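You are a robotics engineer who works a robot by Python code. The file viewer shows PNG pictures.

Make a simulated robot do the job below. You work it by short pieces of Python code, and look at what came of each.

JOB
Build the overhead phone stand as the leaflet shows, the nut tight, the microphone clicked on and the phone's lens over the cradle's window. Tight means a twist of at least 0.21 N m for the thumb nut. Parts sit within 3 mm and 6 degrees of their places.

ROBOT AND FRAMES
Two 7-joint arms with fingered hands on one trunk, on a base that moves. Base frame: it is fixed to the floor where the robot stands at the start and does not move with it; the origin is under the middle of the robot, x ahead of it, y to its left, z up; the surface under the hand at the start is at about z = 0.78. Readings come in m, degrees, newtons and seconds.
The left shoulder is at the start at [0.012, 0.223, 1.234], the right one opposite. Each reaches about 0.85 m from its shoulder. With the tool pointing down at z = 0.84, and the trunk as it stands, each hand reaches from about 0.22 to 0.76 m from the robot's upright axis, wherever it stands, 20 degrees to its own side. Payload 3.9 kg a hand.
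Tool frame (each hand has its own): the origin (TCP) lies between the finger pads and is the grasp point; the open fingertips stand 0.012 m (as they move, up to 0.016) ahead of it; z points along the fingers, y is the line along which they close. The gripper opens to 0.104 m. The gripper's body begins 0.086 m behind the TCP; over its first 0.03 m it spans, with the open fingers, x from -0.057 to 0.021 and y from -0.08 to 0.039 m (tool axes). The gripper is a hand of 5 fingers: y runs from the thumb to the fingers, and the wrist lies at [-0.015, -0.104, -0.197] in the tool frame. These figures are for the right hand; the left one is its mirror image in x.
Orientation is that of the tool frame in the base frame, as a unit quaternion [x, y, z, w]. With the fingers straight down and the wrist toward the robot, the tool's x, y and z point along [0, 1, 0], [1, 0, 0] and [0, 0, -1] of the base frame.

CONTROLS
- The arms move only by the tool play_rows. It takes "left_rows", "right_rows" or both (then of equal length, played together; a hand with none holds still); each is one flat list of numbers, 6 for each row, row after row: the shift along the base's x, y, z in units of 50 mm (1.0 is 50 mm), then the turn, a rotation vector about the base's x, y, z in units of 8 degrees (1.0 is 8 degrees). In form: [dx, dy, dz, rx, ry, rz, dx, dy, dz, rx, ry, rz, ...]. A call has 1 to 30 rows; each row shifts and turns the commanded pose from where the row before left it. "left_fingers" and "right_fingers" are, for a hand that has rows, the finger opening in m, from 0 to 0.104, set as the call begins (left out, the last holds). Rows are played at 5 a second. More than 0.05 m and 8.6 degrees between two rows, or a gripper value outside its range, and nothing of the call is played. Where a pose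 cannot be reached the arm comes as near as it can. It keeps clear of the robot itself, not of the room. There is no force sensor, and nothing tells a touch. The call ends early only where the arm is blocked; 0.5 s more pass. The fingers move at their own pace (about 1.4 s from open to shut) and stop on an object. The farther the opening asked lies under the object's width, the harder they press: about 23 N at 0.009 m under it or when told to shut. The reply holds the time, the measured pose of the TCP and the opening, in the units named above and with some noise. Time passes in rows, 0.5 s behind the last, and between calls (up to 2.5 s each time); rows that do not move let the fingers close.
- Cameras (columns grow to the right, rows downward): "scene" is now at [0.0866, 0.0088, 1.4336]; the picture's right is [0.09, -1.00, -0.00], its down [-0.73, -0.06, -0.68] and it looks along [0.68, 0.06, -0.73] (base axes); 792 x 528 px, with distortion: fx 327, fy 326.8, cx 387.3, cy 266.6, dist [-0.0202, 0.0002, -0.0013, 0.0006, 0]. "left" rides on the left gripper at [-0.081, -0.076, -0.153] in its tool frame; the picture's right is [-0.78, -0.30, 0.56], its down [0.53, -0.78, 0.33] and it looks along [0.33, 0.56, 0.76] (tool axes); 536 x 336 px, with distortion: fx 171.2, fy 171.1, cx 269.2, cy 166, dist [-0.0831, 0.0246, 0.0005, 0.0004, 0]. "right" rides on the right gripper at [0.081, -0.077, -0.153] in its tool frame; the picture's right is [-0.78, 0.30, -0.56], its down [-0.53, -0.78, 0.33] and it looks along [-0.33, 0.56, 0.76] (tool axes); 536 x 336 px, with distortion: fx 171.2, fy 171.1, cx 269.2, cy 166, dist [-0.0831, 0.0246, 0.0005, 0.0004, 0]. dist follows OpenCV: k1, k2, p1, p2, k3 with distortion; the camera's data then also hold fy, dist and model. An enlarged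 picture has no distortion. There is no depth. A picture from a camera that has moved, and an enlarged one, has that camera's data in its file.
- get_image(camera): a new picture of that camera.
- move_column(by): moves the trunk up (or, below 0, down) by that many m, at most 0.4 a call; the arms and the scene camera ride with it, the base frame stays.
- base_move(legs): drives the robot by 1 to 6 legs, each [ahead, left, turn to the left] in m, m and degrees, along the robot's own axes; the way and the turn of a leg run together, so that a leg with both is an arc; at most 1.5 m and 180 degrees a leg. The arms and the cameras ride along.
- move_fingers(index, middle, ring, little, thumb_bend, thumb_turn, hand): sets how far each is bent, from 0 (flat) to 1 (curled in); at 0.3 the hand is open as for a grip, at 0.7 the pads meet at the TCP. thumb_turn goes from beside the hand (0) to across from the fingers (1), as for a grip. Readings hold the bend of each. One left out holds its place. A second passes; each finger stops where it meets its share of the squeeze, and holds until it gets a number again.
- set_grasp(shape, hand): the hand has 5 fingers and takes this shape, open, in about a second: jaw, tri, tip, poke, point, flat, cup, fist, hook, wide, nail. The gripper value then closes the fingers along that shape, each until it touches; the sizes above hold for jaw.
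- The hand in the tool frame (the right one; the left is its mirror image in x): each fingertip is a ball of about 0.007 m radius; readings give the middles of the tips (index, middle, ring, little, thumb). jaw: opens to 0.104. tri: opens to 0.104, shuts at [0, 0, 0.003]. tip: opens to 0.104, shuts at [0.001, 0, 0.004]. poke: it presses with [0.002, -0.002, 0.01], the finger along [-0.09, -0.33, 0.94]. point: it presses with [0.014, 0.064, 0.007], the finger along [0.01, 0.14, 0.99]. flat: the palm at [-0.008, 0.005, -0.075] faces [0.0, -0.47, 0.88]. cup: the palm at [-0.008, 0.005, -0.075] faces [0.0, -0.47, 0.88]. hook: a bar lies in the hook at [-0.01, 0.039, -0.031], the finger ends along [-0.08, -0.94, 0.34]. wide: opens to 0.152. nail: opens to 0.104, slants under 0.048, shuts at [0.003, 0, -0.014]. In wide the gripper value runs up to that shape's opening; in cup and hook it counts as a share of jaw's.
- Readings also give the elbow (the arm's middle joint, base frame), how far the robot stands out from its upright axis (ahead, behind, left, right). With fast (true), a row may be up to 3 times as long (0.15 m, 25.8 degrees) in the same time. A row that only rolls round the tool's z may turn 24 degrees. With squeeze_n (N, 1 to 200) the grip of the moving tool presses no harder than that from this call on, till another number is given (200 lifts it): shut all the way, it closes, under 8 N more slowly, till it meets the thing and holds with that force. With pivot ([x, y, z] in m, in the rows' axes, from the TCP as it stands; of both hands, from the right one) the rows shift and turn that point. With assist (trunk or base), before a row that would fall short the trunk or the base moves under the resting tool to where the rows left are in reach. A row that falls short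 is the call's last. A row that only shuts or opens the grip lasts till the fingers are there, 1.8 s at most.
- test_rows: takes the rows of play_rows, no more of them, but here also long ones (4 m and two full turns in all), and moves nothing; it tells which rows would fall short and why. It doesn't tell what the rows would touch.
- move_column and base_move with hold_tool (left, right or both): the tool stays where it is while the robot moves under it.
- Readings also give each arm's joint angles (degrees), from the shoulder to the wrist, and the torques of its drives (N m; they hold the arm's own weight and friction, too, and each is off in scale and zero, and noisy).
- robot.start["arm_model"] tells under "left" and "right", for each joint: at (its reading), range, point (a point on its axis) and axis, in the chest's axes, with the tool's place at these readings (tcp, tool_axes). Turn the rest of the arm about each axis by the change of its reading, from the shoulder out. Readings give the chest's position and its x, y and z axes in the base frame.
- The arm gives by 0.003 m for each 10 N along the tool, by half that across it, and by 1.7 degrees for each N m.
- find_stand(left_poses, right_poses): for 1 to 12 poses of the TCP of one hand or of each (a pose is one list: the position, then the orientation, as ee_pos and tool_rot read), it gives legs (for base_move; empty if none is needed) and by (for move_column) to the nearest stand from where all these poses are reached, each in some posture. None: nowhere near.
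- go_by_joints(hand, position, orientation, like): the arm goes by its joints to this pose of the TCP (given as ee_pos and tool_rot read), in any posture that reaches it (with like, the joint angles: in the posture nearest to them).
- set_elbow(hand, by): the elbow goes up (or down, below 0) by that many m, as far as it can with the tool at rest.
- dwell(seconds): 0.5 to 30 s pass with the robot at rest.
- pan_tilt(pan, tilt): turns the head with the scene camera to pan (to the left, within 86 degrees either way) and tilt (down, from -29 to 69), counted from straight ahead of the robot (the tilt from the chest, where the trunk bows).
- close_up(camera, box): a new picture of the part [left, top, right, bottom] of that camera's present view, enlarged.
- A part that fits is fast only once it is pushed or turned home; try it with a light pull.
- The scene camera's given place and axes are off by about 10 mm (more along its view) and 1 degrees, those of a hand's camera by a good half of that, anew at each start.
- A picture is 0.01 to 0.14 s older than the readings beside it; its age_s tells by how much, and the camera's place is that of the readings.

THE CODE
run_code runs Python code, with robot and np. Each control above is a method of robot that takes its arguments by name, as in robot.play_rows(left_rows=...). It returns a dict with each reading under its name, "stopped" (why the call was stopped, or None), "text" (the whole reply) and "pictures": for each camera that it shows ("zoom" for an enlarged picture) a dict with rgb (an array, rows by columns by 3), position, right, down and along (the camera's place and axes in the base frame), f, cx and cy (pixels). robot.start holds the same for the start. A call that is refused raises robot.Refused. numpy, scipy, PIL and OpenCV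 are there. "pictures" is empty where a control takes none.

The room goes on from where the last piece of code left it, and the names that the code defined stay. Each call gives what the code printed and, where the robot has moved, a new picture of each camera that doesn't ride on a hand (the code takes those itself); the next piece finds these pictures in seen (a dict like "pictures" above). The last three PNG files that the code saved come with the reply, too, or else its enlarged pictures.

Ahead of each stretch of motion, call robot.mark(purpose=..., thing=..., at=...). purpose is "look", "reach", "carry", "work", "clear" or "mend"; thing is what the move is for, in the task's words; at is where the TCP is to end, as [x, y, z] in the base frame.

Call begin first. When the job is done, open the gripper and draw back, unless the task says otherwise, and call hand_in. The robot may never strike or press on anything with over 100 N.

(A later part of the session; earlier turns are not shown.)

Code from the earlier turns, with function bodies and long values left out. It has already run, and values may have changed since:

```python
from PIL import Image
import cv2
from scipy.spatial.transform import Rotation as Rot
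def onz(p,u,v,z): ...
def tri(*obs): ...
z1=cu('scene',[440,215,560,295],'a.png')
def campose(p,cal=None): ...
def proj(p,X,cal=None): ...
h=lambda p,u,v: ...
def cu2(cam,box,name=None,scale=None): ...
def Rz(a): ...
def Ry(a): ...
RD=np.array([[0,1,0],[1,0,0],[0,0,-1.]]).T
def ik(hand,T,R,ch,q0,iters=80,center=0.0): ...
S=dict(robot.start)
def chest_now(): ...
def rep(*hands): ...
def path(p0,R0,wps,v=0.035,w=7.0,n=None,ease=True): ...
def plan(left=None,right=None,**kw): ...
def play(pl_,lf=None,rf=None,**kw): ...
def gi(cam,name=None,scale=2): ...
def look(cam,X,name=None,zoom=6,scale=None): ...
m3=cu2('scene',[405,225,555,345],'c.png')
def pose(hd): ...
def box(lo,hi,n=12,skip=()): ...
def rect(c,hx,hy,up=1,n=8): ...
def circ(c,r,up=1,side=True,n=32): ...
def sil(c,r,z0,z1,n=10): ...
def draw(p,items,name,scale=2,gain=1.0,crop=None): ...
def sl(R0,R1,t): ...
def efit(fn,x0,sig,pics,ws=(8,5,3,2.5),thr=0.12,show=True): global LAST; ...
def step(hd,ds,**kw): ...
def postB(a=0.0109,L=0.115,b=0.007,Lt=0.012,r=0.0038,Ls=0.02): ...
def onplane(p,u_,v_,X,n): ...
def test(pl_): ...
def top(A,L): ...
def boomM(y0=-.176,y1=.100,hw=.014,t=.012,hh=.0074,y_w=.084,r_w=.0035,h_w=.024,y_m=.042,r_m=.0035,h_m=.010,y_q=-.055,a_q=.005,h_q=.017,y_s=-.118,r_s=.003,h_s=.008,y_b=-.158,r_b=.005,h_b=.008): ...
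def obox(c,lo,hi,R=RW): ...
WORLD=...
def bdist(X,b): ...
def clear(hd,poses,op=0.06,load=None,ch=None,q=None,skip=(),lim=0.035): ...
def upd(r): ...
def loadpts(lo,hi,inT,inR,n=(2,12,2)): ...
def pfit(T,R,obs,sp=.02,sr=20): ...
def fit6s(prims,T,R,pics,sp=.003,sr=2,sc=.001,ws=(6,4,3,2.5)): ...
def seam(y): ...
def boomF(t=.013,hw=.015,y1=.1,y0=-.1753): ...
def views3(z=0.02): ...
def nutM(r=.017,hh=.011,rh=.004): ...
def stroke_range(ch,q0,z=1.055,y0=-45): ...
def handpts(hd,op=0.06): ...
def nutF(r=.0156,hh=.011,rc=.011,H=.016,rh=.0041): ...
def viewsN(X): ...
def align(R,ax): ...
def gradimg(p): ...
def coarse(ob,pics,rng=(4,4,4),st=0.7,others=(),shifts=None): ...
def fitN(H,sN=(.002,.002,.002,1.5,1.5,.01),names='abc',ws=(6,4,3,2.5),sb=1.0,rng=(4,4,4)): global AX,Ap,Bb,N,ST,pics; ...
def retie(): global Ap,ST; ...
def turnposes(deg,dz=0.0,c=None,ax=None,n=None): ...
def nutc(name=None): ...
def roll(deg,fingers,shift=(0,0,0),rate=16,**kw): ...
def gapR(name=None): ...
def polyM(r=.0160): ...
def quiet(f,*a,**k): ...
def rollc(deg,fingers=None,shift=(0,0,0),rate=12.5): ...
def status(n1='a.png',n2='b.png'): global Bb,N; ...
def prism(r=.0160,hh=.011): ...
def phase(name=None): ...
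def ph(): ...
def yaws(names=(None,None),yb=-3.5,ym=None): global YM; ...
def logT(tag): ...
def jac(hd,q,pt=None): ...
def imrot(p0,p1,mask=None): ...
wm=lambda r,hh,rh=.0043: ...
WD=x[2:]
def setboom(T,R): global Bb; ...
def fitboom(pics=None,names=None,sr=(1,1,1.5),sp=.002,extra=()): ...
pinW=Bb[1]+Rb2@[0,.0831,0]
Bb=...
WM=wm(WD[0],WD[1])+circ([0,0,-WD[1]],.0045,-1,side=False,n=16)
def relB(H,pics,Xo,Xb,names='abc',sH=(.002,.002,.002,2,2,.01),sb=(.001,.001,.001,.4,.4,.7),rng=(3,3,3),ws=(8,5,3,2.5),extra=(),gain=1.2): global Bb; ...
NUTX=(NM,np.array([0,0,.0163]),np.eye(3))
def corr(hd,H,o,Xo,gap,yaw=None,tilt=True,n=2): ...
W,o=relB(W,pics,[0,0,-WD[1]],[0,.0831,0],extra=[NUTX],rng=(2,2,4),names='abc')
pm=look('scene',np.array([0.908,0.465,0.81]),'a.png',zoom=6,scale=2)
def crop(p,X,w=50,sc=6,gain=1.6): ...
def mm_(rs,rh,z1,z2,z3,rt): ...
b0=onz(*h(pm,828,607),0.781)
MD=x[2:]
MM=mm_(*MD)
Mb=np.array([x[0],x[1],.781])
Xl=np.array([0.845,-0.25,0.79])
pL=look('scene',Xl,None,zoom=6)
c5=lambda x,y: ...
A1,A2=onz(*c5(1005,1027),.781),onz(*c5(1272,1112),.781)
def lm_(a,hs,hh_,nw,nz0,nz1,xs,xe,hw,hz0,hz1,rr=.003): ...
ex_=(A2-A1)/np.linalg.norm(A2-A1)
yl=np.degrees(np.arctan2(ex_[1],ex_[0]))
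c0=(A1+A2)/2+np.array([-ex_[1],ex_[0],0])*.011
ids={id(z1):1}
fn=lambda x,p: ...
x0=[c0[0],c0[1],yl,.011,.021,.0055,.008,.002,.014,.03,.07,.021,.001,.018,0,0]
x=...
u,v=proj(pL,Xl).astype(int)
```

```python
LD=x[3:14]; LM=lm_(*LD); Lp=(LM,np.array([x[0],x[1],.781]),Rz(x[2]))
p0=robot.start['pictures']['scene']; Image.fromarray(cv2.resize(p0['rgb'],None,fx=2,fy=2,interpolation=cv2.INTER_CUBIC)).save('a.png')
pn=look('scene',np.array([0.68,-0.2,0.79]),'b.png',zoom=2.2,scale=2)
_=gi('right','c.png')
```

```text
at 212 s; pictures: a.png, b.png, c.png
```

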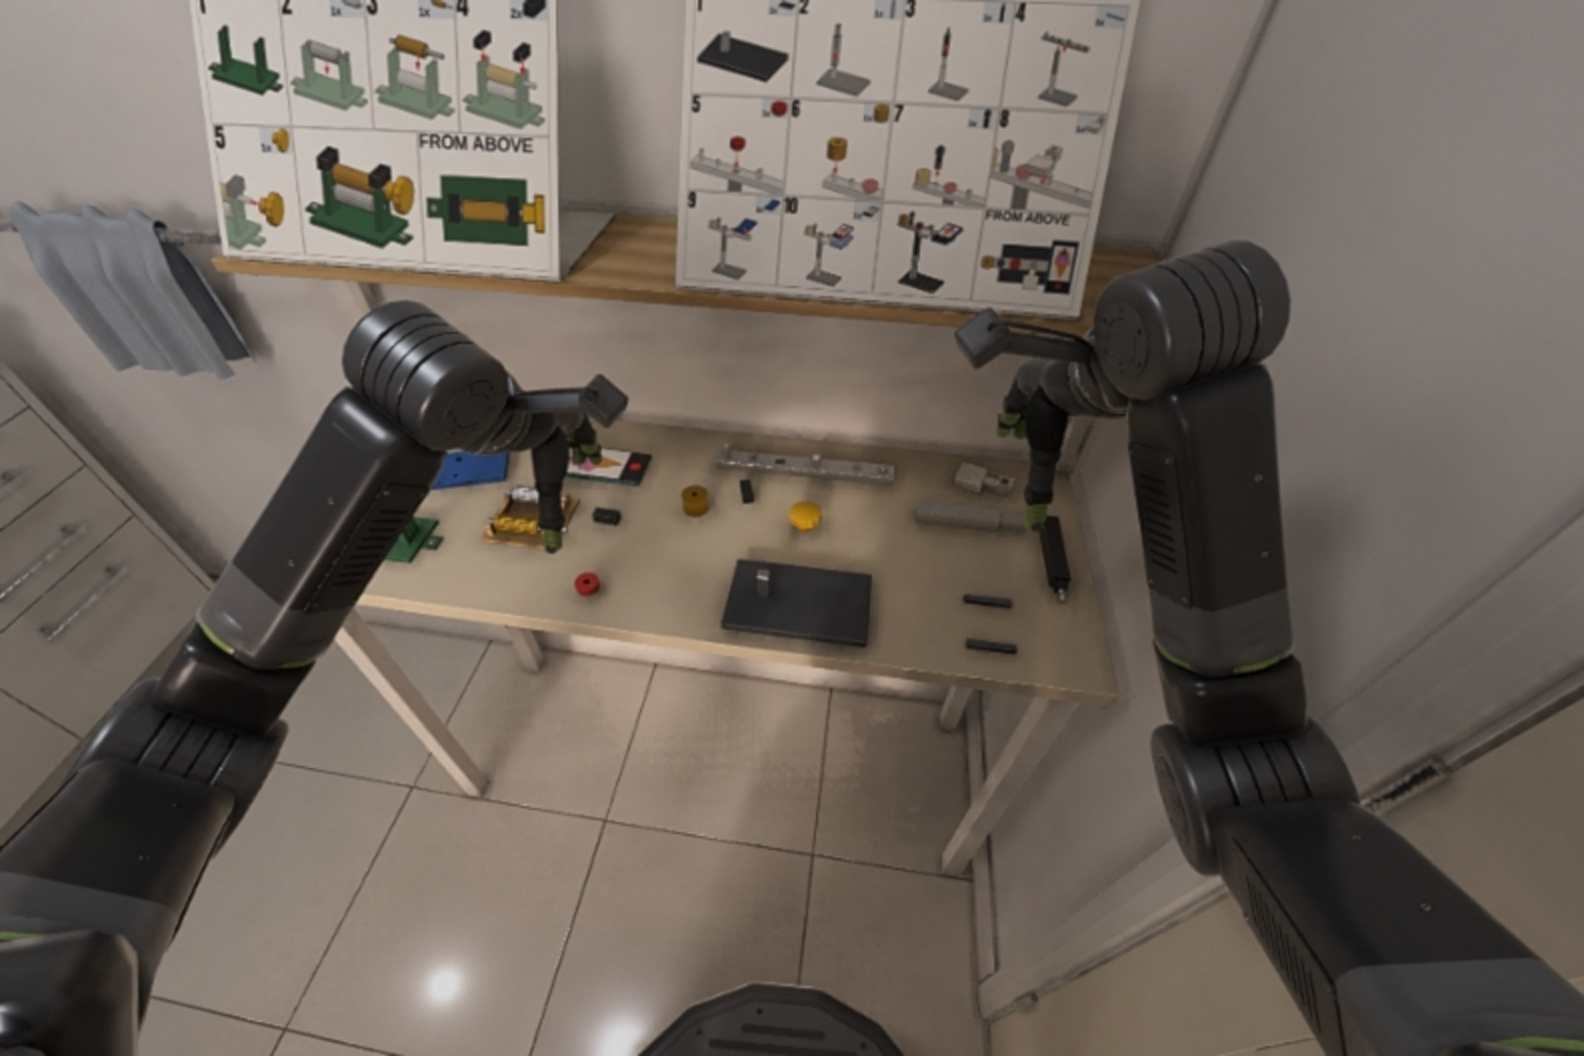

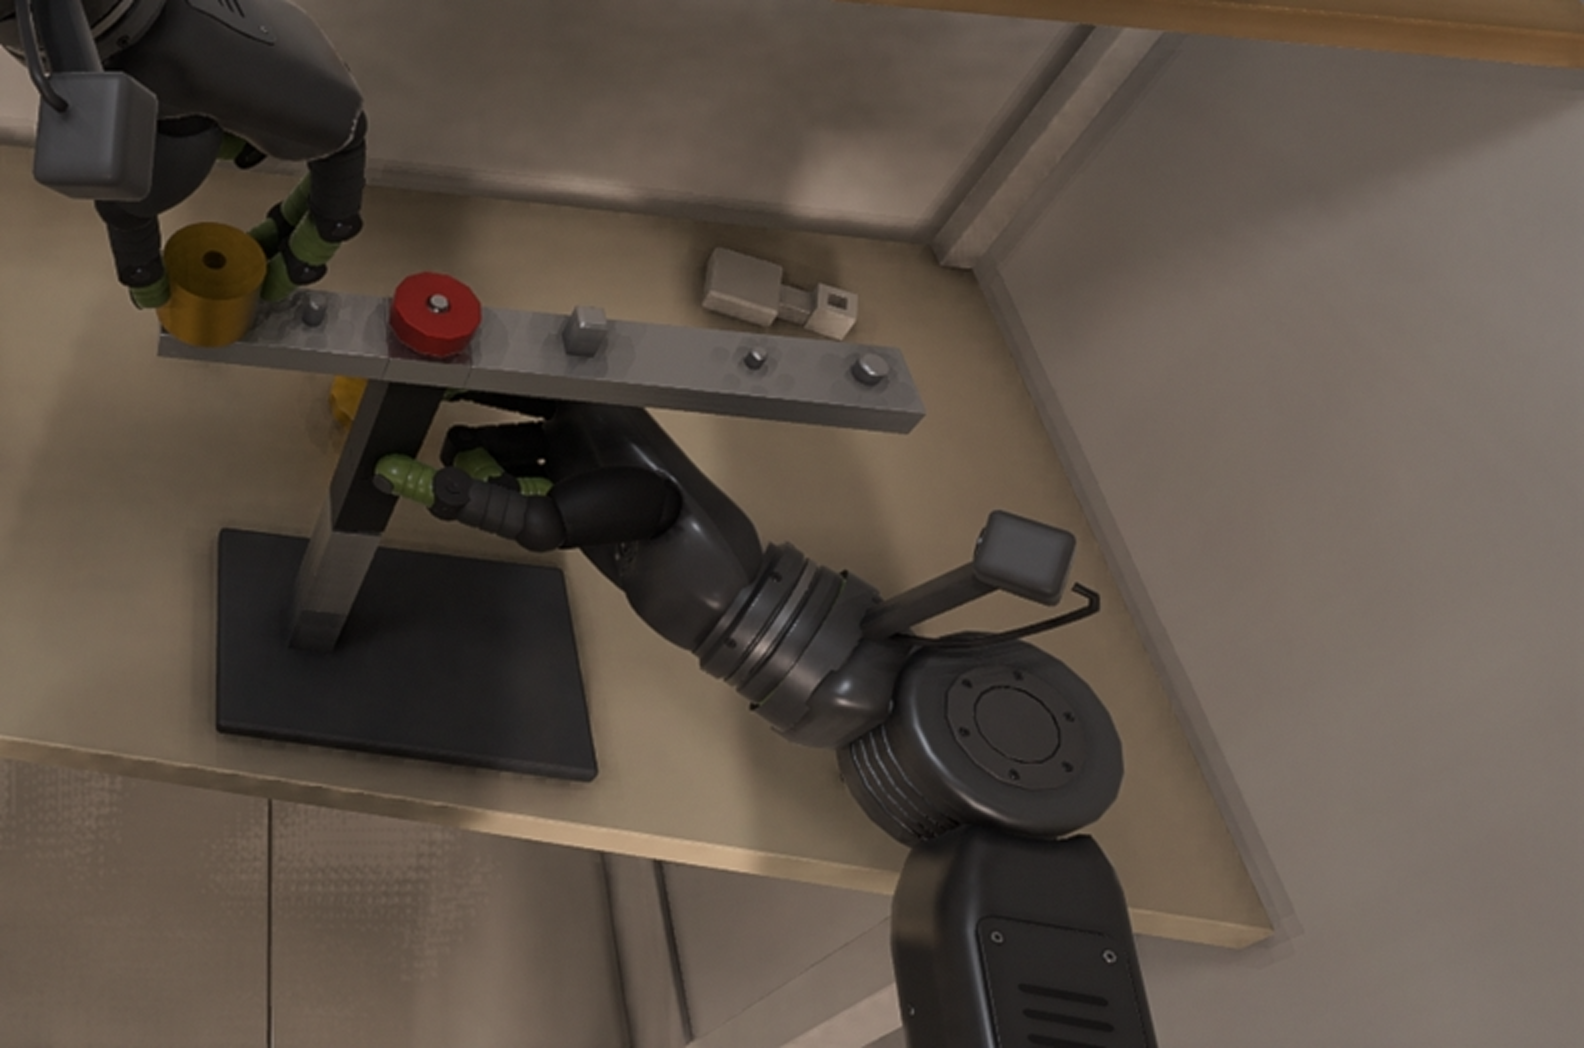

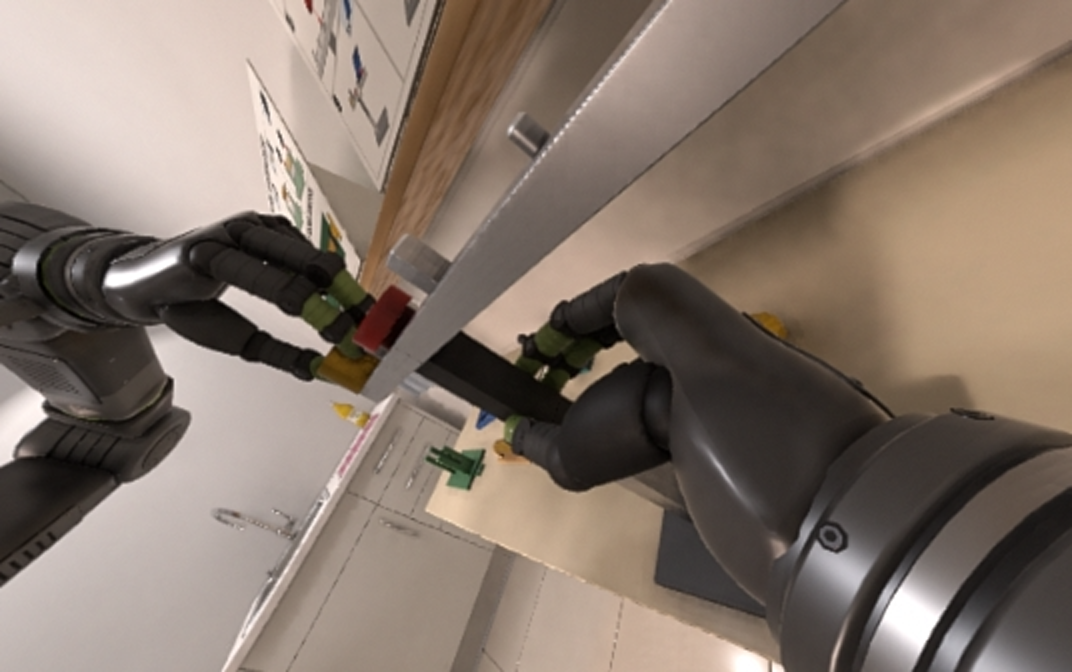

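```python
p0['cam']='scene'
bars=[onz(*h(p0,*q),.785) for q in((964,599),(1011,603),(967,644),(1016,650))]; print(np.array(bars))
print((proj(pn,np.array(bars))*2).round())
Image.fromarray(crop(p0,np.mean(bars,0),45,10,1.3)).save('a.png')
pl=look('left',np.mean(bars,0),'b.png',zoom=3); print((proj(pl,np.array(bars))*2).round())
```

```text
[[ 0.612  -0.1982  0.785 ]
 [ 0.6101 -0.2579  0.785 ]
 [ 0.5422 -0.1937  0.785 ]
 [ 0.538  -0.252   0.785 ]]
[[804. 634.]
 [925. 646.]
 [844. 770.]
 [973. 788.]]
[[464. 413.]
 [453. 335.]
 [589. 362.]
 [576. 280.]]
at 212 s; pictures: a.png, b.png
```

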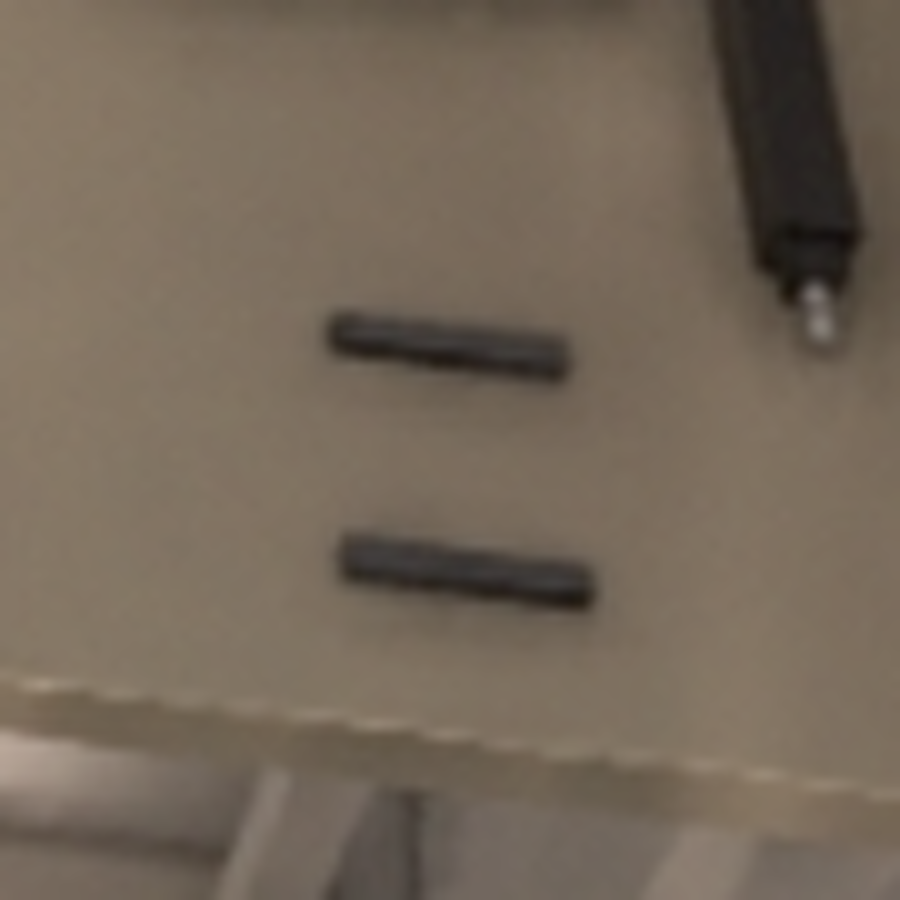

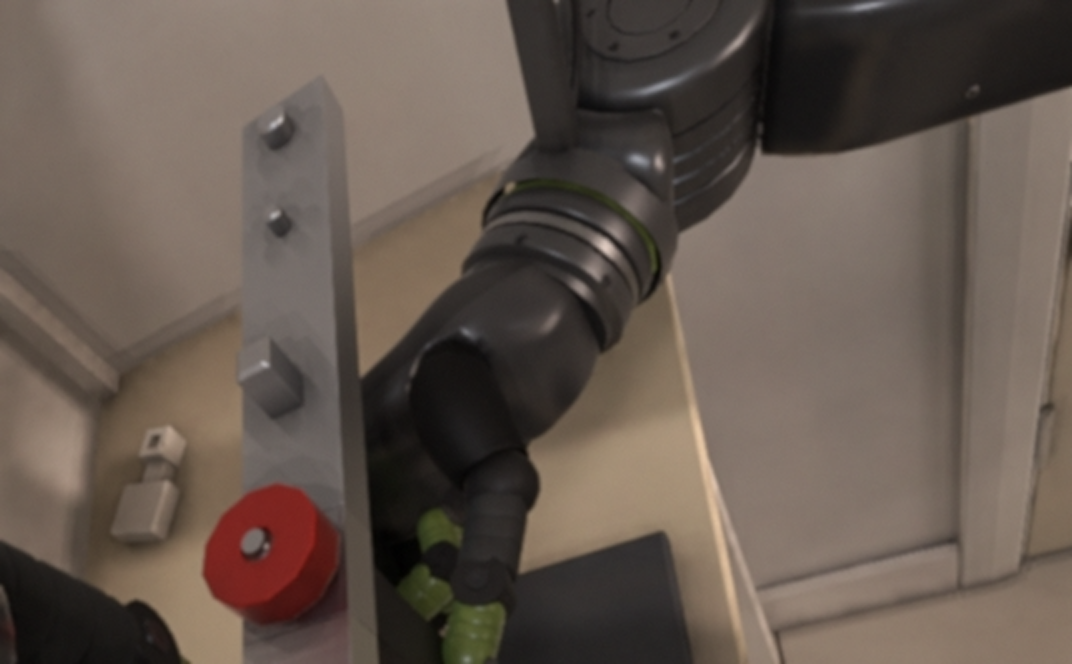

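```python
WORLD['weight']=obox(Bb[1],[-.019,.064,0],[.019,.102,.028],Bb[2]); WORLD['bars']=obox([0.575,-0.225,0],[-.045,-.035,.78],[.045,.035,.792])
WORLD['mic']=obox(Mb,[-.0114,-.0114,0],[.0114,.0114,.058])
pt_=look('scene',np.array([0.71,0.40,0.80]),None,zoom=4); 
T0,R0=pose('left')
robot.mark(purpose='clear',thing='weight',at=[0.585,0.215,1.09])
step('left',[(0,0,-1)]*1+[(0,0,0)],left_fingers=0.052)
T0,R0=pose('left')
pl_=plan(left=[(T0+[0,0,0.028],R0),(np.array([0.585,0.215,1.092]),Rz(8)@R0)],v=0.03); clear('left',pl_['left'][2:],op=.052)
play(pl_); rep('left','right')
pics=[look('scene',Bb[1]+[0,-.03,0],None,zoom=3.5),look('right',pinW+[0,0,.012],'c.png',zoom=4)]
W,o=relB(W,[look('scene',pinW+[0,-.02,.012],None,zoom=6),pics[1]],[0,0,-WD[1]],[0,.0831,0],extra=[NUTX],rng=None,names='ac')
print(robot.find_stand.__doc__ if robot.find_stand.__doc__ else '')
```

```text
left 3 rows; end q [ 97.  37. -87. 113.  88. -58.  15.] elbow [0.46 0.6  1.27] ikerr 0.0 | {'pinW/tip': (0.015, 0), 'pinW/dip': (0.03, 0), 'weight/tip': (0.011, 0), 'weight/dip': (0.025, 0)}
left [0.5846 0.212  1.0919] y [ 0.438 -0.899  0.002] z [ 0.012  0.004 -1.   ] open 0.0517 q [96.8, 36.6, -86.8, 113.7, 87.2, -58.5, 15.8] elb [0.4607, 0.6028, 1.2657]
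right [0.5911 0.0539 0.9651] y [ 1.    -0.024 -0.   ] z [0.024 1.    0.004] open 0.0117 q [-4.3, 13.8, 10.0, 103.3, 98.2, -58.6, 12.4] elb [0.1831, -0.1026, 0.9162]
t 215.7 stopped None base [0.1759, 0.2024, 0.1] out [0.471, 0.336, 0.465, 0.399]
[('scene', 289, 0.32), ('right', 214, 0.34)] shifts [[0.4, 2.1, 0.4], [-0.8, 1.6, -0.9]]
boom [0.5879 0.0572 1.0405] yaw -3.43 up [-0.0047  0.0063  1.    ]
offset (boom axes) mm [0.21 0.08 0.54] obj up in boom [-0.0035  0.001   1.    ]
at 216 s; pictures: scene, a.png, c.png
```

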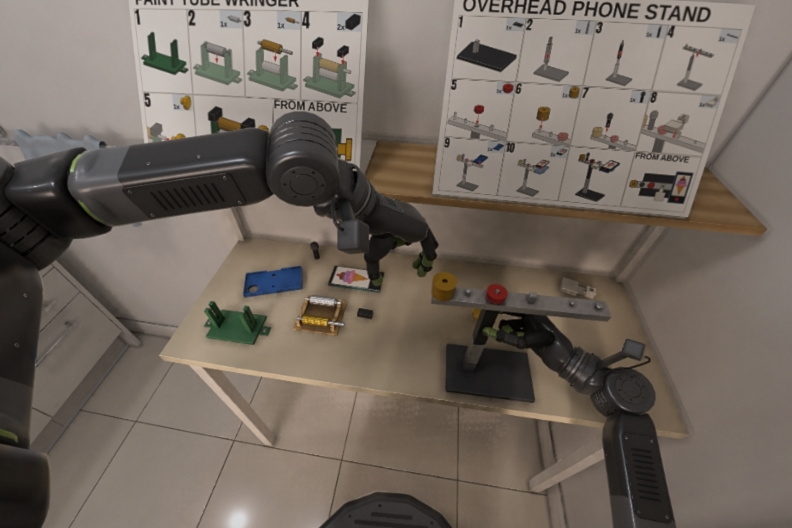

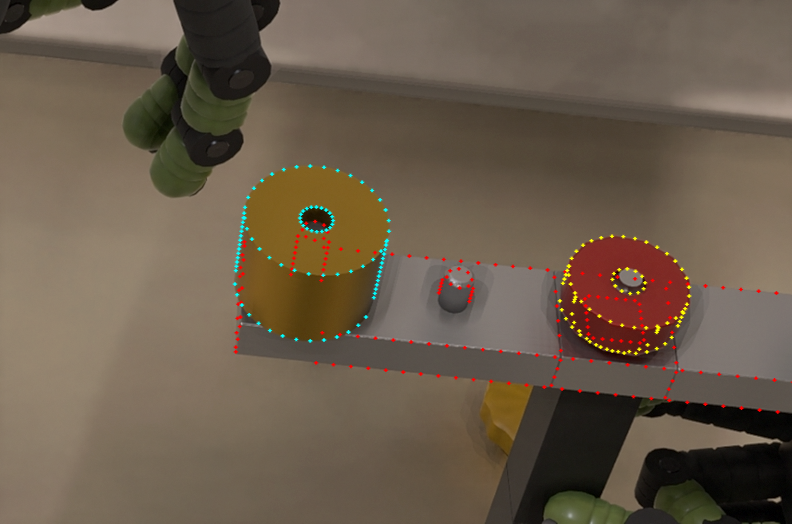

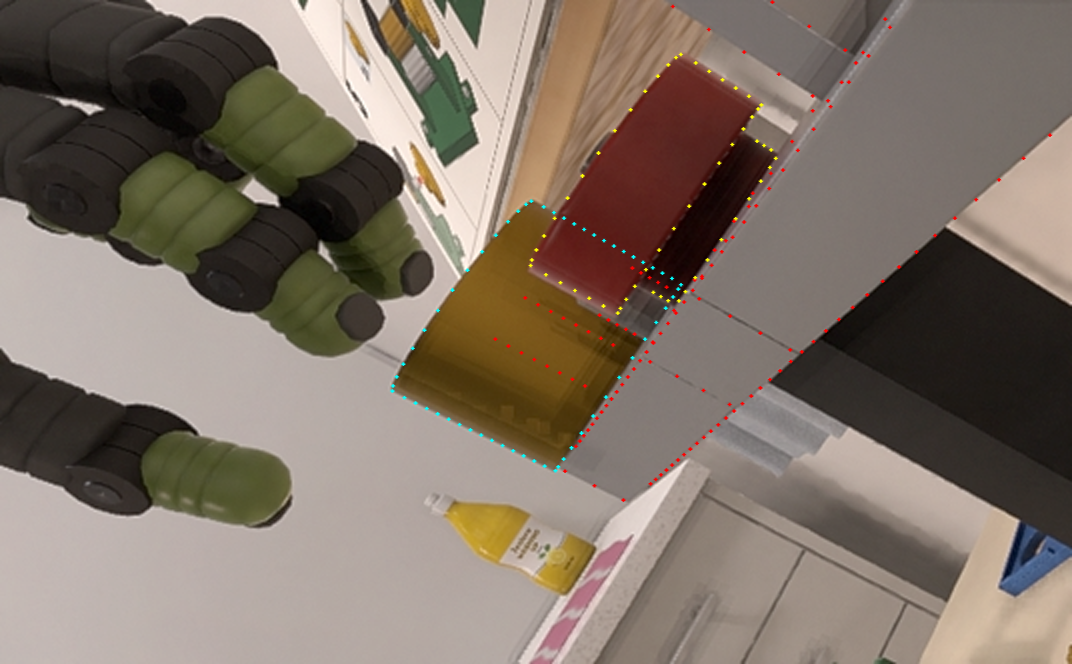

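```python
WTX=(WM,np.array([0,.0831,WD[1]+.0003]),np.eye(3))
WORLD['tray']=obox([0.715,0.405,0],[-.055,-.075,.78],[.055,.06,.83]); WORLD['green']=obox([0.67,0.59,0],[-.05,-.08,.78],[.05,.08,.875])
Rm=Rz(-8)@RD; Tm=Mb+[0,0,.0495]+Rm[:,1]*.0012
T0,R0=pose('left'); ch0=chest_now()
def micpath(T0,R0):
    return [(np.array([0.675,0.30,0.99]),Rz(-42)@RD),(np.array([0.765,0.355,0.862]),Rz(-20)@RD),(np.array([0.85,0.385,Tm[2]+.003]),Rm),(Tm+[-.008,-.058,0],Rm),(Tm-Rm[:,0]*.034,Rm)]
for dx in (0.05,0.065):
    ch=(ch0[0]+[dx,0,0],ch0[1]); P_=path(T0+[dx,0,0],R0,micpath(T0,R0),v=0.032); clear('left',P_+[(Tm,Rm)],op=0.046,ch=ch,lim=.03)
    q,e,pts=ik('right',*pose('right'),ch,np.array(S['right_joint angles'])); print(q.round(0),pts[3])
qq=lambda R:[float(a) for a in Rot.from_matrix(R).as_quat()]
print(robot.find_stand(left_poses=[list(map(float,Tm))+qq(Rm)],right_poses=[list(S['right_ee_pos'])+list(S['right_tool_rot'])])['text'])
print(S['stands out'],S['trunk travel left (down, up)'])
Image.fromarray(cv2.resize(pt_['rgb'],None,fx=1.5,fy=1.5)).save('a.png')
```

```text
left 18 rows; end q [ 70.  24. -89.  37.  79. -34.   9.] elbow [0.53 0.54 1.13] ikerr 0.0001 | {'tray/tip': (0.029, 9), 'tray/thumbtip': (0.006, 11), 'shelf/wrist': (0.013, 13), 'shelf/forearm': (0.009, 16), 'mic/curl': (0.015, 16), 'back/curl': (0.02, 17), 'back/mcp': (0.013, 17), 'back/tip': (0.017, 17), 'back/dip': (0.009, 17), 'back/pip': (-0.0, 17), 'leaflets/forearm': (0.029, 15), 'mic/tip': (0.011, 17), 'mic/dip': (0.018, 17), 'mic/thumbtip': (0.009, 17), 'mic/thumb': (0.021, 17), 'mic/pip': (0.028, 17)}
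[-13.  13.  12. 110. 100. -59.  11.] [ 0.1832 -0.0992  0.919 ]
left 18 rows; end q [ 71.  28. -92.  45.  74. -34.  18.] elbow [0.53 0.56 1.13] ikerr 0.0001 | {'shelf/mcp': (0.028, 3), 'tray/tip': (0.029, 9), 'tray/thumbtip': (0.006, 11), 'shelf/wrist': (0.013, 13), 'shelf/forearm': (0.007, 15), 'mic/curl': (0.015, 16), 'leaflets/forearm': (0.028, 15), 'back/curl': (0.02, 17), 'back/mcp': (0.013, 17), 'back/tip': (0.017, 17), 'back/dip': (0.009, 17), 'back/pip': (-0.0, 17), 'mic/tip': (0.011, 17), 'mic/dip': (0.018, 17), 'mic/thumbtip': (0.009, 17), 'mic/thumb': (0.021, 17), 'mic/pip': (0.028, 17)}
[-16.  13.  13. 113. 100. -59.  10.] [ 0.1831 -0.0977  0.9217]
legs: [[0.15, 0.0, 0.0]]
by: -0.1
[0.471, 0.336, 0.465, 0.399] [-0.347, 0.044]
at 216 s; pictures: scene, a.png
```

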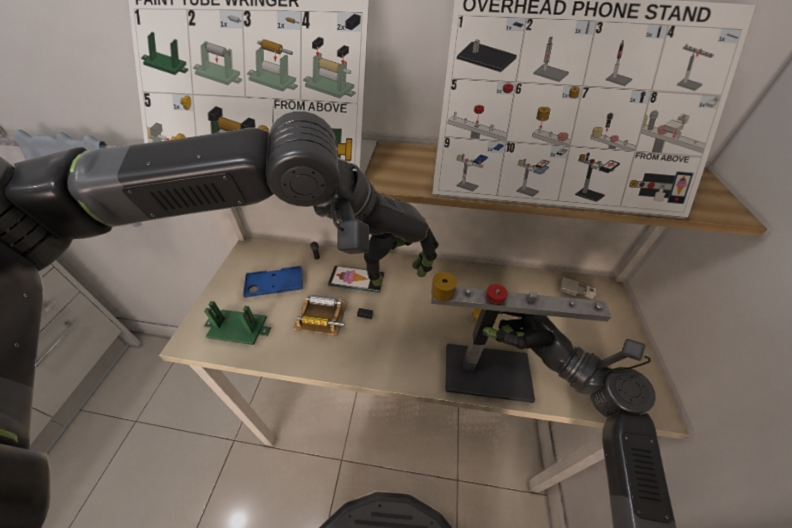

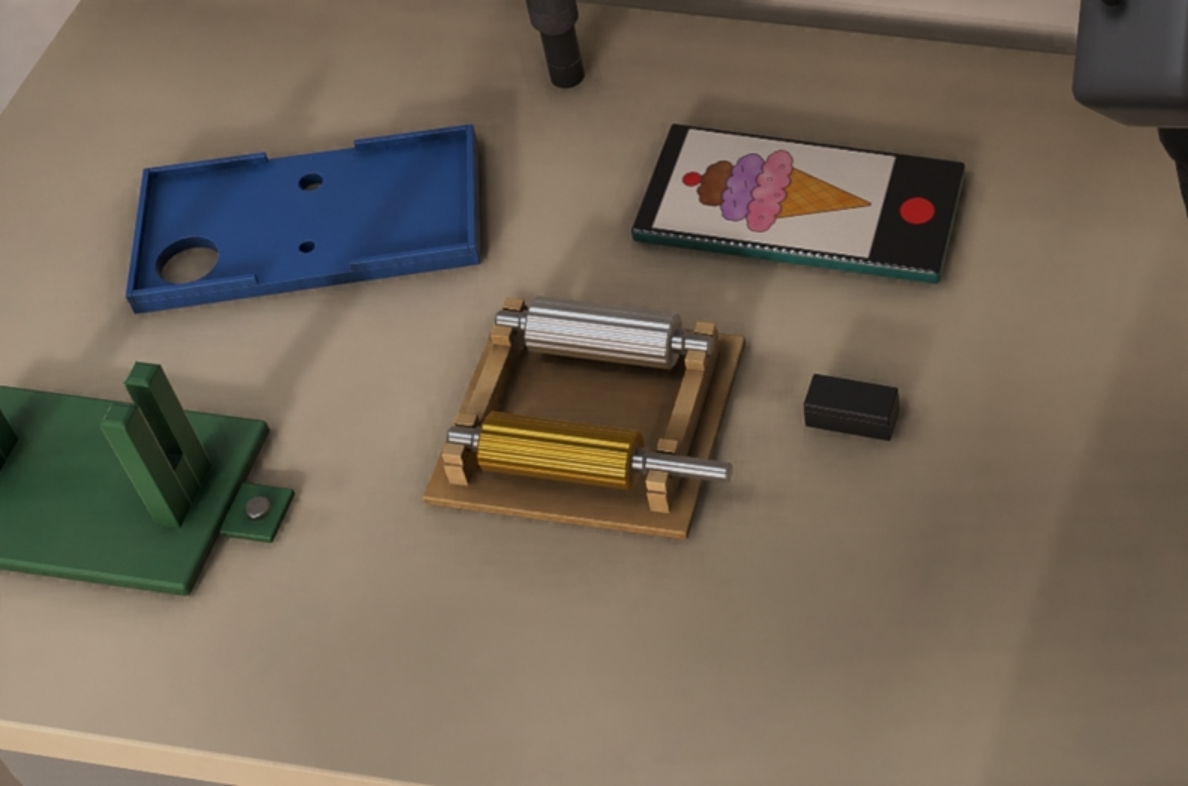

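```python
ps_=look('scene',np.array([0.60,0.18,1.12]),'a.png',zoom=5,scale=2); pr_=look('right',np.array([0.60,0.18,1.12]),'b.png',zoom=5)
pl_w=look('left',np.array([0.95,0.46,0.82]),'c.png',zoom=3)
Th,Rh=pose('left')
Hp,Hr,Hn=handpts('left',0.0517)
for p,nm in((ps_,'a.png'),(pr_,'b.png')):
    im=cv2.resize(p['rgb'],None,fx=2,fy=2,interpolation=cv2.INTER_CUBIC); o=campose(p)[0]
    for X,r,n in zip(Th+Hp@Rh.T,Hr,Hn):
        if n in('tip','dip','pip','mcp','thumbtip','thumb'):
            u=proj(p,X)*2+.5; cv2.circle(im,(int(u[0]),int(u[1])),int(2*p['f']*r/np.linalg.norm(X-o)),(255,0,0),1,cv2.LINE_AA)
    Image.fromarray(im).save(nm)
for dx,pit in((0.04,8),(0.05,8),(0.065,8),(0.05,0),(0.065,0)):
    Rm=Rz(-6)@Ry(-pit)@RD; P_=path(T0,R0,[(a-[dx,0,0],b) for a,b in micpath(T0,R0)+[(Tm,Rm)]],v=0.04); print(dx,pit,Rm[:,2].round(2),end=' '); test({'left':P_})
```

```text
0.04 8 [ 0.14 -0.01 -0.99] in reach
0.05 8 [ 0.14 -0.01 -0.99] in reach
0.065 8 [ 0.14 -0.01 -0.99] in reach
0.05 0 [ 0.  0. -1.] in reach
0.065 0 [ 0.  0. -1.] in reach
at 216 s; pictures: scene, c.png, a.png, b.png
```

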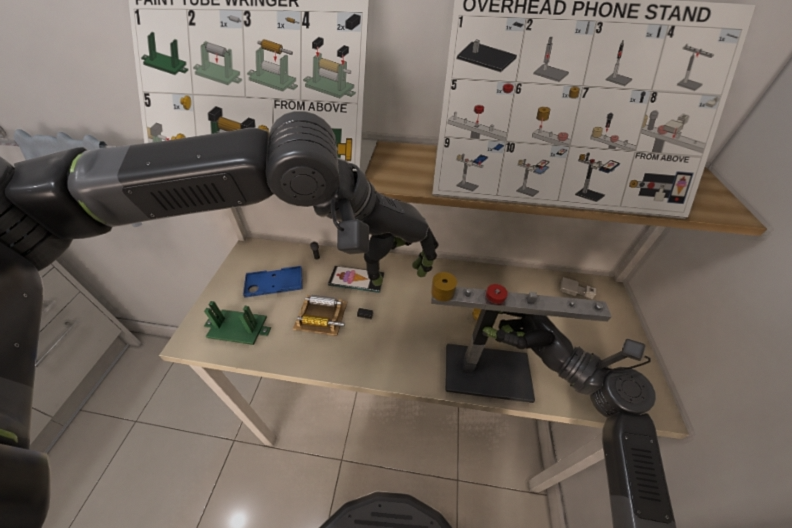

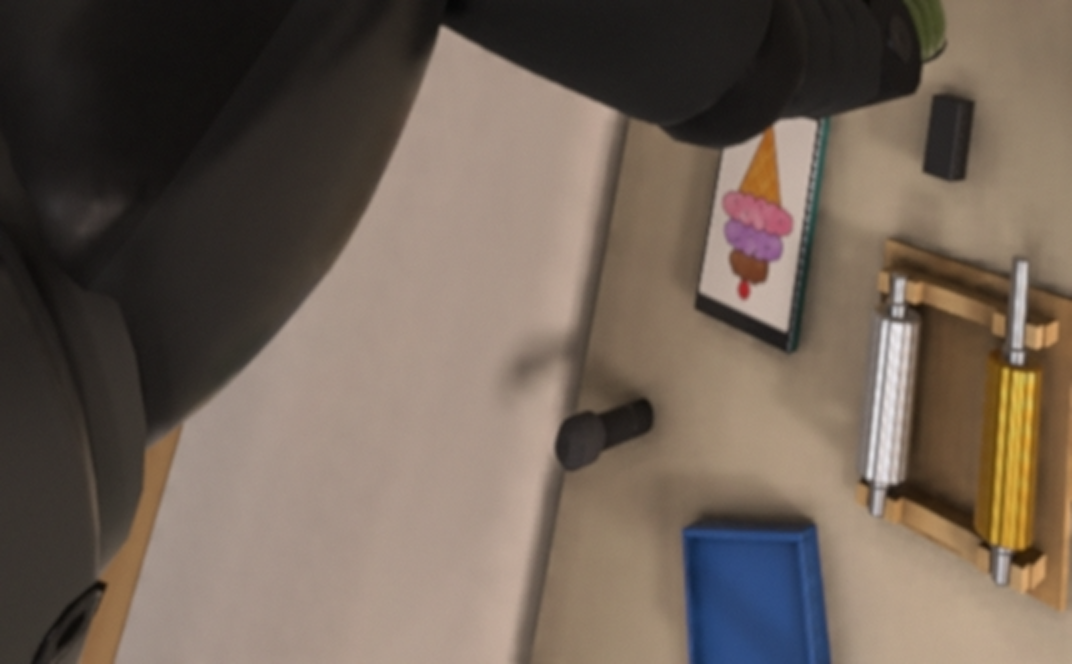

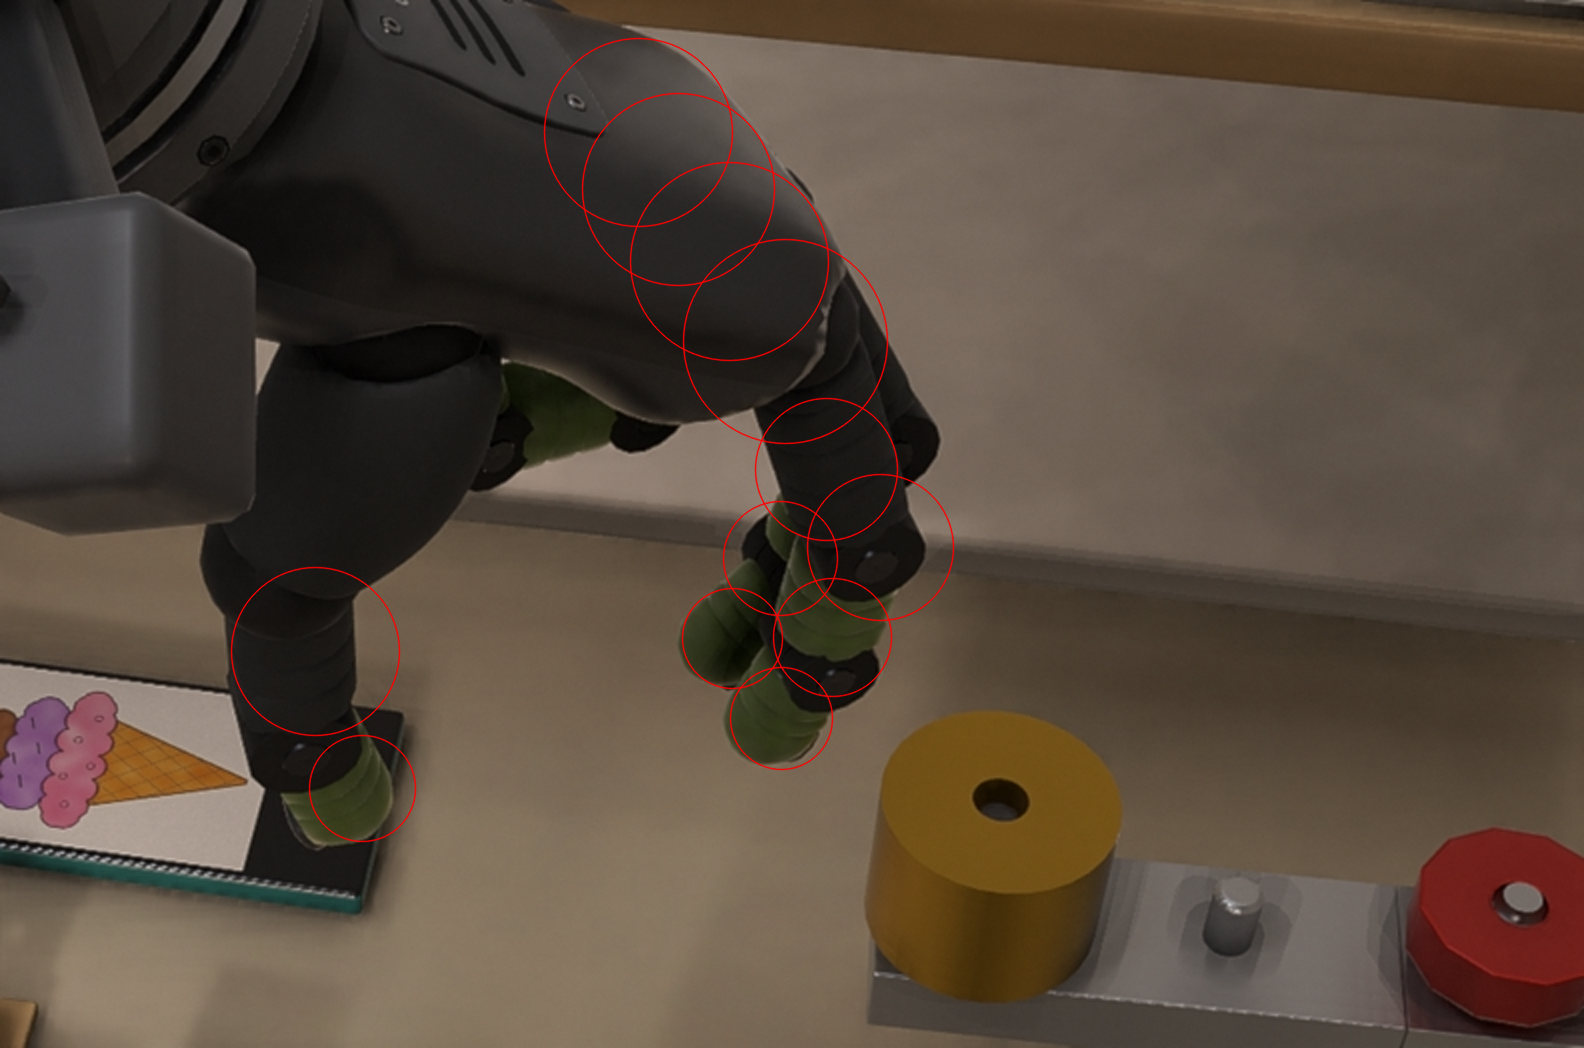

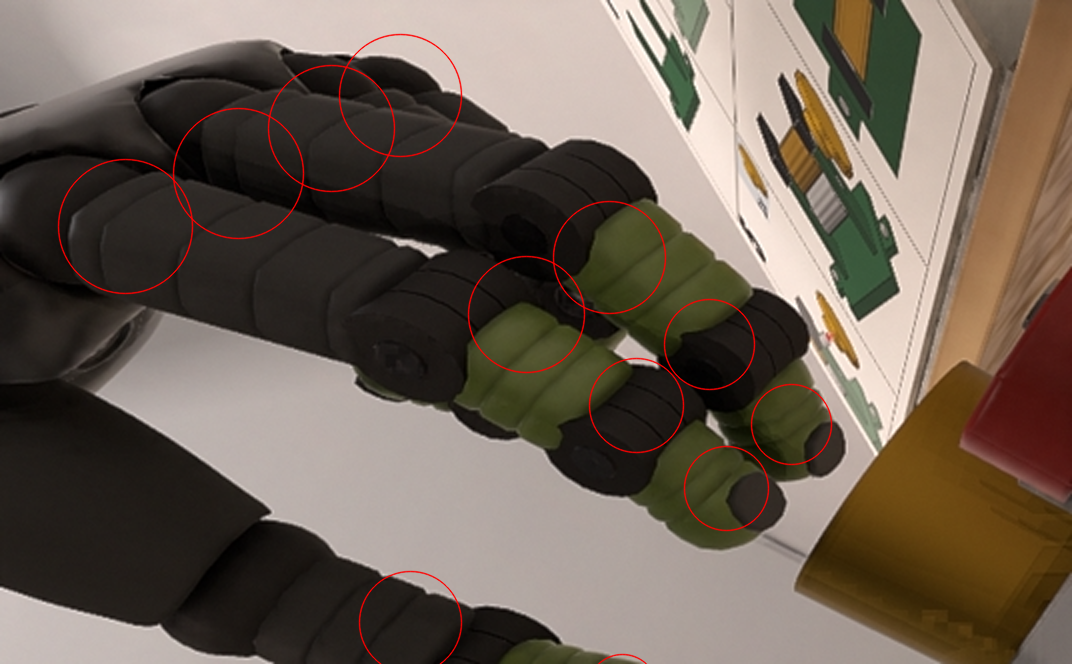

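```python
for nm,a,b in(('iPIP',(877,567),(402,357)),('iDIP',(838,680),(592,462)),('mPIP',(900,452),(525,232)),('itip',(775,718),(722,490))):
    X,res=tri(h(ps_,*a),h(pr_,*b)); print(nm,(Rh.T@(X-Th)*1000).round(1),res)
print(S['left_fingertips'])
print('edge',[onz(*h(pl_w,*q),.781).round(4) for q in((628,120),(583,380),(533,655))])
print('mic',tri(h(pl_w,646,413),(pm,*proj(pm,Mb))))
```

```text
iPIP [-19.2  39.1 -35.7] [0.0004, 0.0004]
iDIP [-17.8  36.1 -10.7] [0.0008, 0.0008]
mPIP [ -0.   52.2 -36.2] [0.0011, 0.0011]
itip [-8.8 31.8  4.1] [0.0001, 0.0001]
[[-0.0086, 0.0334, 0.0039], [0.0078, 0.0324, 0.0042], [0.0253, -0.0072, -0.0556], [0.0362, -0.009, -0.0617], [0.0005, -0.0345, 0.0026]]
edge [array([0.9541, 0.3151, 0.781 ]), array([0.9626, 0.4568, 0.781 ]), array([0.9722, 0.5862, 0.781 ])]
mic (array([0.9285, 0.4693, 0.7611]), [0.0007, 0.0007])
at 216 s; pictures: none, as the robot has not moved
```

```python
_hp=handpts
def handpts(hd,op=0.06):
    P_,r,n=_hp(hd,op); ty=op/2+.007; sx=-1 if hd=='left' else 1
    return np.vstack([P_,[[-.009*sx,0.033+ty*.52,-.036]]]),np.r_[r,.009],n+['pipM']
Rm=Rz(-60)@RD@Ry(15); print(Rm)
if Rm[0,2]<0: Rm=Rz(-60)@RD@Ry(-15); print(Rm)
ax_=np.r_[Rm[:2,0],0]; ax_/=np.linalg.norm(ax_)
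Tm=Mb+[0,0,.046]-Rm[:,2]*.0035+Rm[:,1]*.0012; print(Tm,ax_)
def micpath():
    return [(np.array([0.69,0.29,0.99]),sl(R0,Rm,.6)),(np.array([0.775,0.35,0.868]),Rm),(Tm-ax_*.085+[0,-.005,.015],Rm),(Tm-ax_*.03+[0,0,.011],Rm)]
for dx in (0.075,0.085,0.095):
    ch=(ch0[0]+[dx,0,0],ch0[1]); P_=path(T0+[dx,0,0],R0,micpath()+[(Tm-ax_*.004+[0,0,.006],Rm),(Tm,Rm)],v=0.032); clear('left',P_,op=0.046,ch=ch,lim=.03)
    test({'left':path(T0,R0,[(a-[dx,0,0],b) for a,b in micpath()+[(Tm,Rm)]],v=0.04)})
```

```text
[[ 0.8365  0.5     0.2241]
 [ 0.483  -0.866   0.1294]
 [ 0.2588  0.     -0.9659]]
[0.9098 0.4607 0.8304] [0.866 0.5   0.   ]
left 17 rows; end q [ 69.  28. -86.  37. 115. -40. -74.] elbow [0.54 0.56 1.13] ikerr 0.0001 | {'shelf/curl': (0.03, 1), 'shelf/mcp': (0.019, 3), 'leaflets/mcp': (0.026, 2), 'shelf/wrist': (0.004, 13), 'tray/tip': (0.03, 9), 'tray/thumbtip': (0.019, 10), 'leaflets/wrist': (0.023, 13), 'shelf/forearm': (0.002, 15), 'leaflets/forearm': (0.024, 15), 'mic/tip': (0.007, 15), 'mic/dip': (0.014, 16), 'mic/thumbtip': (0.005, 15), 'back/curl': (0.008, 16), 'back/mcp': (0.012, 16), 'back/tip': (0.024, 16), 'back/dip': (0.022, 16), 'back/pip': (0.02, 16), 'back/pipM': (0.021, 16), 'mic/curl': (0.022, 16), 'mic/thumb': (0.018, 16), 'mic/pip': (0.025, 16)}
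in reach
left 17 rows; end q [ 69.  31. -89.  43. 114. -38. -70.] elbow [0.54 0.58 1.13] ikerr 0.0001 | {'shelf/curl': (0.022, 0), 'leaflets/curl': (0.026, 0), 'leaflets/mcp': (0.021, 1), 'shelf/mcp': (0.018, 3), 'shelf/wrist': (0.004, 13), 'tray/tip': (0.03, 9), 'tray/thumbtip': (0.019, 10), 'leaflets/wrist': (0.023, 13), 'shelf/forearm': (0.001, 15), 'leaflets/forearm': (0.022, 15), 'mic/tip': (0.007, 15), 'mic/dip': (0.014, 16), 'mic/thumbtip': (0.005, 15), 'back/curl': (0.008, 16), 'back/mcp': (0.012, 16), 'back/tip': (0.024, 16), 'back/dip': (0.022, 16), 'back/pip': (0.02, 16), 'back/pipM': (0.021, 16), 'mic/curl': (0.022, 16), 'mic/thumb': (0.018, 16), 'mic/pip': (0.025, 16)}
in reach
left 17 rows; end q [ 70.  34. -91.  48. 113. -36. -67.] elbow [0.55 0.59 1.13] ikerr 0.0001 | {'shelf/curl': (0.012, 0), 'shelf/mcp': (0.012, 2), 'shelf/pip': (0.027, 0), 'shelf/pipM': (0.028, 0), 'leaflets/curl': (0.017, 0), 'leaflets/mcp': (0.013, 1), 'shelf/wrist': (0.004, 13), 'tray/tip': (0.029, 9), 'tray/thumbtip': (0.019, 10), 'leaflets/wrist': (0.023, 13), 'shelf/forearm': (-0.001, 15), 'leaflets/forearm': (0.021, 15), 'mic/tip': (0.007, 15), 'mic/dip': (0.014, 16), 'mic/thumbtip': (0.005, 15), 'back/curl': (0.008, 16), 'back/mcp': (0.012, 16), 'back/tip': (0.024, 16), 'back/dip': (0.022, 16), 'back/pip': (0.02, 16), 'back/pipM': (0.021, 16), 'mic/curl': (0.022, 16), 'mic/thumb': (0.018, 16), 'mic/pip': (0.025, 16)}
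in reach
at 216 s; pictures: scene
```

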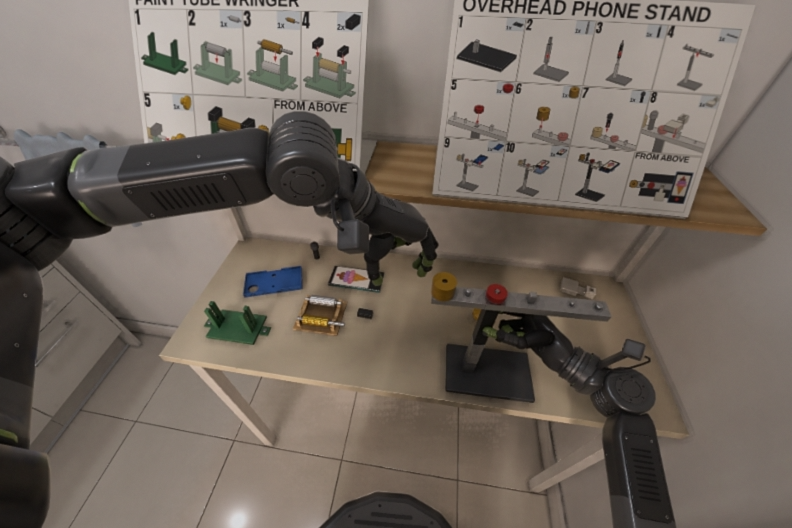

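```python
Rm=Rz(-58)@Ry(-4)@RD@Ry(15)
if Rm[0,2]<0.2: Rm=Rz(-58)@Ry(-4)@RD@Ry(-15)
print(Rm); ax_=np.r_[Rm[:2,0],0]; ax_=np.cross([0,0,1],np.r_[Rm[:2,1],0]); ax_/=np.linalg.norm(ax_)
Tm=Mb+[0,0,.046]-Rm[:,2]*.0035+Rm[:,1]*.0012; print(Tm,ax_)
def micpath():
    return [(np.array([0.66,0.275,0.99]),sl(R0,Rm,.6)),(np.array([0.765,0.335,0.858]),Rm),(Tm-ax_*.085+[0,-.005,.006],Rm),(Tm-ax_*.034+[0,0,.003],Rm)]
dx=.075; ch=(ch0[0]+[dx,0,0],ch0[1]); P_=path(T0+[dx,0,0],R0,micpath()+[(Tm,Rm)],v=0.02); clear('left',[(T0+[dx,0,0],R0)]+P_,op=0.046,ch=ch,lim=.03)
print(Rm[0,2],Rm[2,1])
```

```text
[[ 0.8096  0.5286  0.2552]
 [ 0.5272 -0.846   0.08  ]
 [ 0.2582  0.0698 -0.9636]]
[0.9097 0.4609 0.8305] [ 0.848   0.5299 -0.    ]
left 28 rows; end q [ 68.  31. -88.  40. 120. -36. -75.] elbow [0.53 0.57 1.12] ikerr 0.0002 | {'tray/thumbtip': (0.006, 18), 'tray/tip': (0.023, 17), 'tray/thumb': (0.028, 19), 'shelf/wrist': (0.021, 23), 'shelf/forearm': (0.015, 27), 'mic/curl': (0.021, 26), 'mic/tip': (0.007, 26), 'back/curl': (0.01, 27), 'mic/dip': (0.014, 27), 'mic/thumbtip': (0.005, 27), 'mic/thumb': (0.018, 27), 'back/mcp': (0.016, 27), 'back/tip': (0.023, 27), 'back/dip': (0.022, 27), 'back/pip': (0.02, 27), 'back/pipM': (0.021, 27), 'mic/pip': (0.025, 27)}
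0.25519673566255846 0.06975647374412529
at 216 s; pictures: none, as the robot has not moved
```

```python
h15=lambda p,u,v:(p,(u+.5)/1.5-.5,(v+.5)/1.5-.5)
print(tri(h15(pt_,710,345),h(pl_w,899,280)),tri(h15(pt_,499,320),h(pl_w,877,511)),tri(h15(pt_,729,471),h(pl_w,1021,261)))
print([onz(*h15(pt_,*q),.783).round(3) for q in((745,338),(687,537),(424,498))])
print(S['right_ee_pos'])
robot.mark(purpose='reach',thing='microphone',at=[float(a) for a in Tm])
r=upd(robot.base_move(legs=[[0.075,0,0]],hold_tool='right')); print(r['text'][:300]); rep('left','right'); print(S['right_ee_pos'],S['right_joint torques'])
fitboom(names=['a.png'],extra=[],sp=.003)
```

```text
(array([0.7381, 0.3591, 0.7993]), [0.0003, 0.0003]) (array([0.7482, 0.453 , 0.7937]), [0.0002, 0.0002]) (array([0.6745, 0.3396, 0.802 ]), [0.0002, 0.0002])
[array([0.755, 0.348, 0.783]), array([0.655, 0.355, 0.783]), array([0.664, 0.465, 0.783])]
[0.591, 0.0526, 0.9654]
time_s: 218.0
left_ee_pos: [0.658, 0.2142, 1.0927]
left_tool_rot: [0.974, 0.225, 0.007, -0.002]
left_opening: 0.0517
left_shape: tri
left_bend: [0.5, 0.5, 0.95, 0.96, 0.51, 1.0]
left_fingertips: [[-0.0086, 0.0334, 0.0039], [0.0078, 0.0324, 0.0042], [0.0253, -0.0072, -0.0556], [0.0362, -0.009, -0.061
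left [0.6579 0.213  1.0932] y [ 0.438 -0.899  0.001] z [ 0.011  0.004 -1.   ] open 0.0517 q [96.8, 36.6, -86.8, 113.6, 87.2, -58.6, 15.8] elb [0.54, 0.6024, 1.2634]
right [0.5907 0.0542 0.9648] y [ 1.    -0.025  0.001] z [0.025 1.    0.003] open 0.0124 q [-17.8, 12.5, 14.0, 114.4, 101.1, -59.3, 10.1] elb [0.1848, -0.0998, 0.9236]
t 218.0 stopped None base [0.253, 0.2001, 0.1] out [0.47, 0.337, 0.466, 0.398]
[0.5905, 0.0529, 0.9652] [3.69, 2.64, 1.42, 9.67, 1.2, -0.37, -0.18]
boom [0.5871 0.06   1.0403] yaw -3.73 up [-0.0076  0.0045  1.    ] [('scene', 275, 0.32)]
at 218 s; pictures: scene, a.png
```

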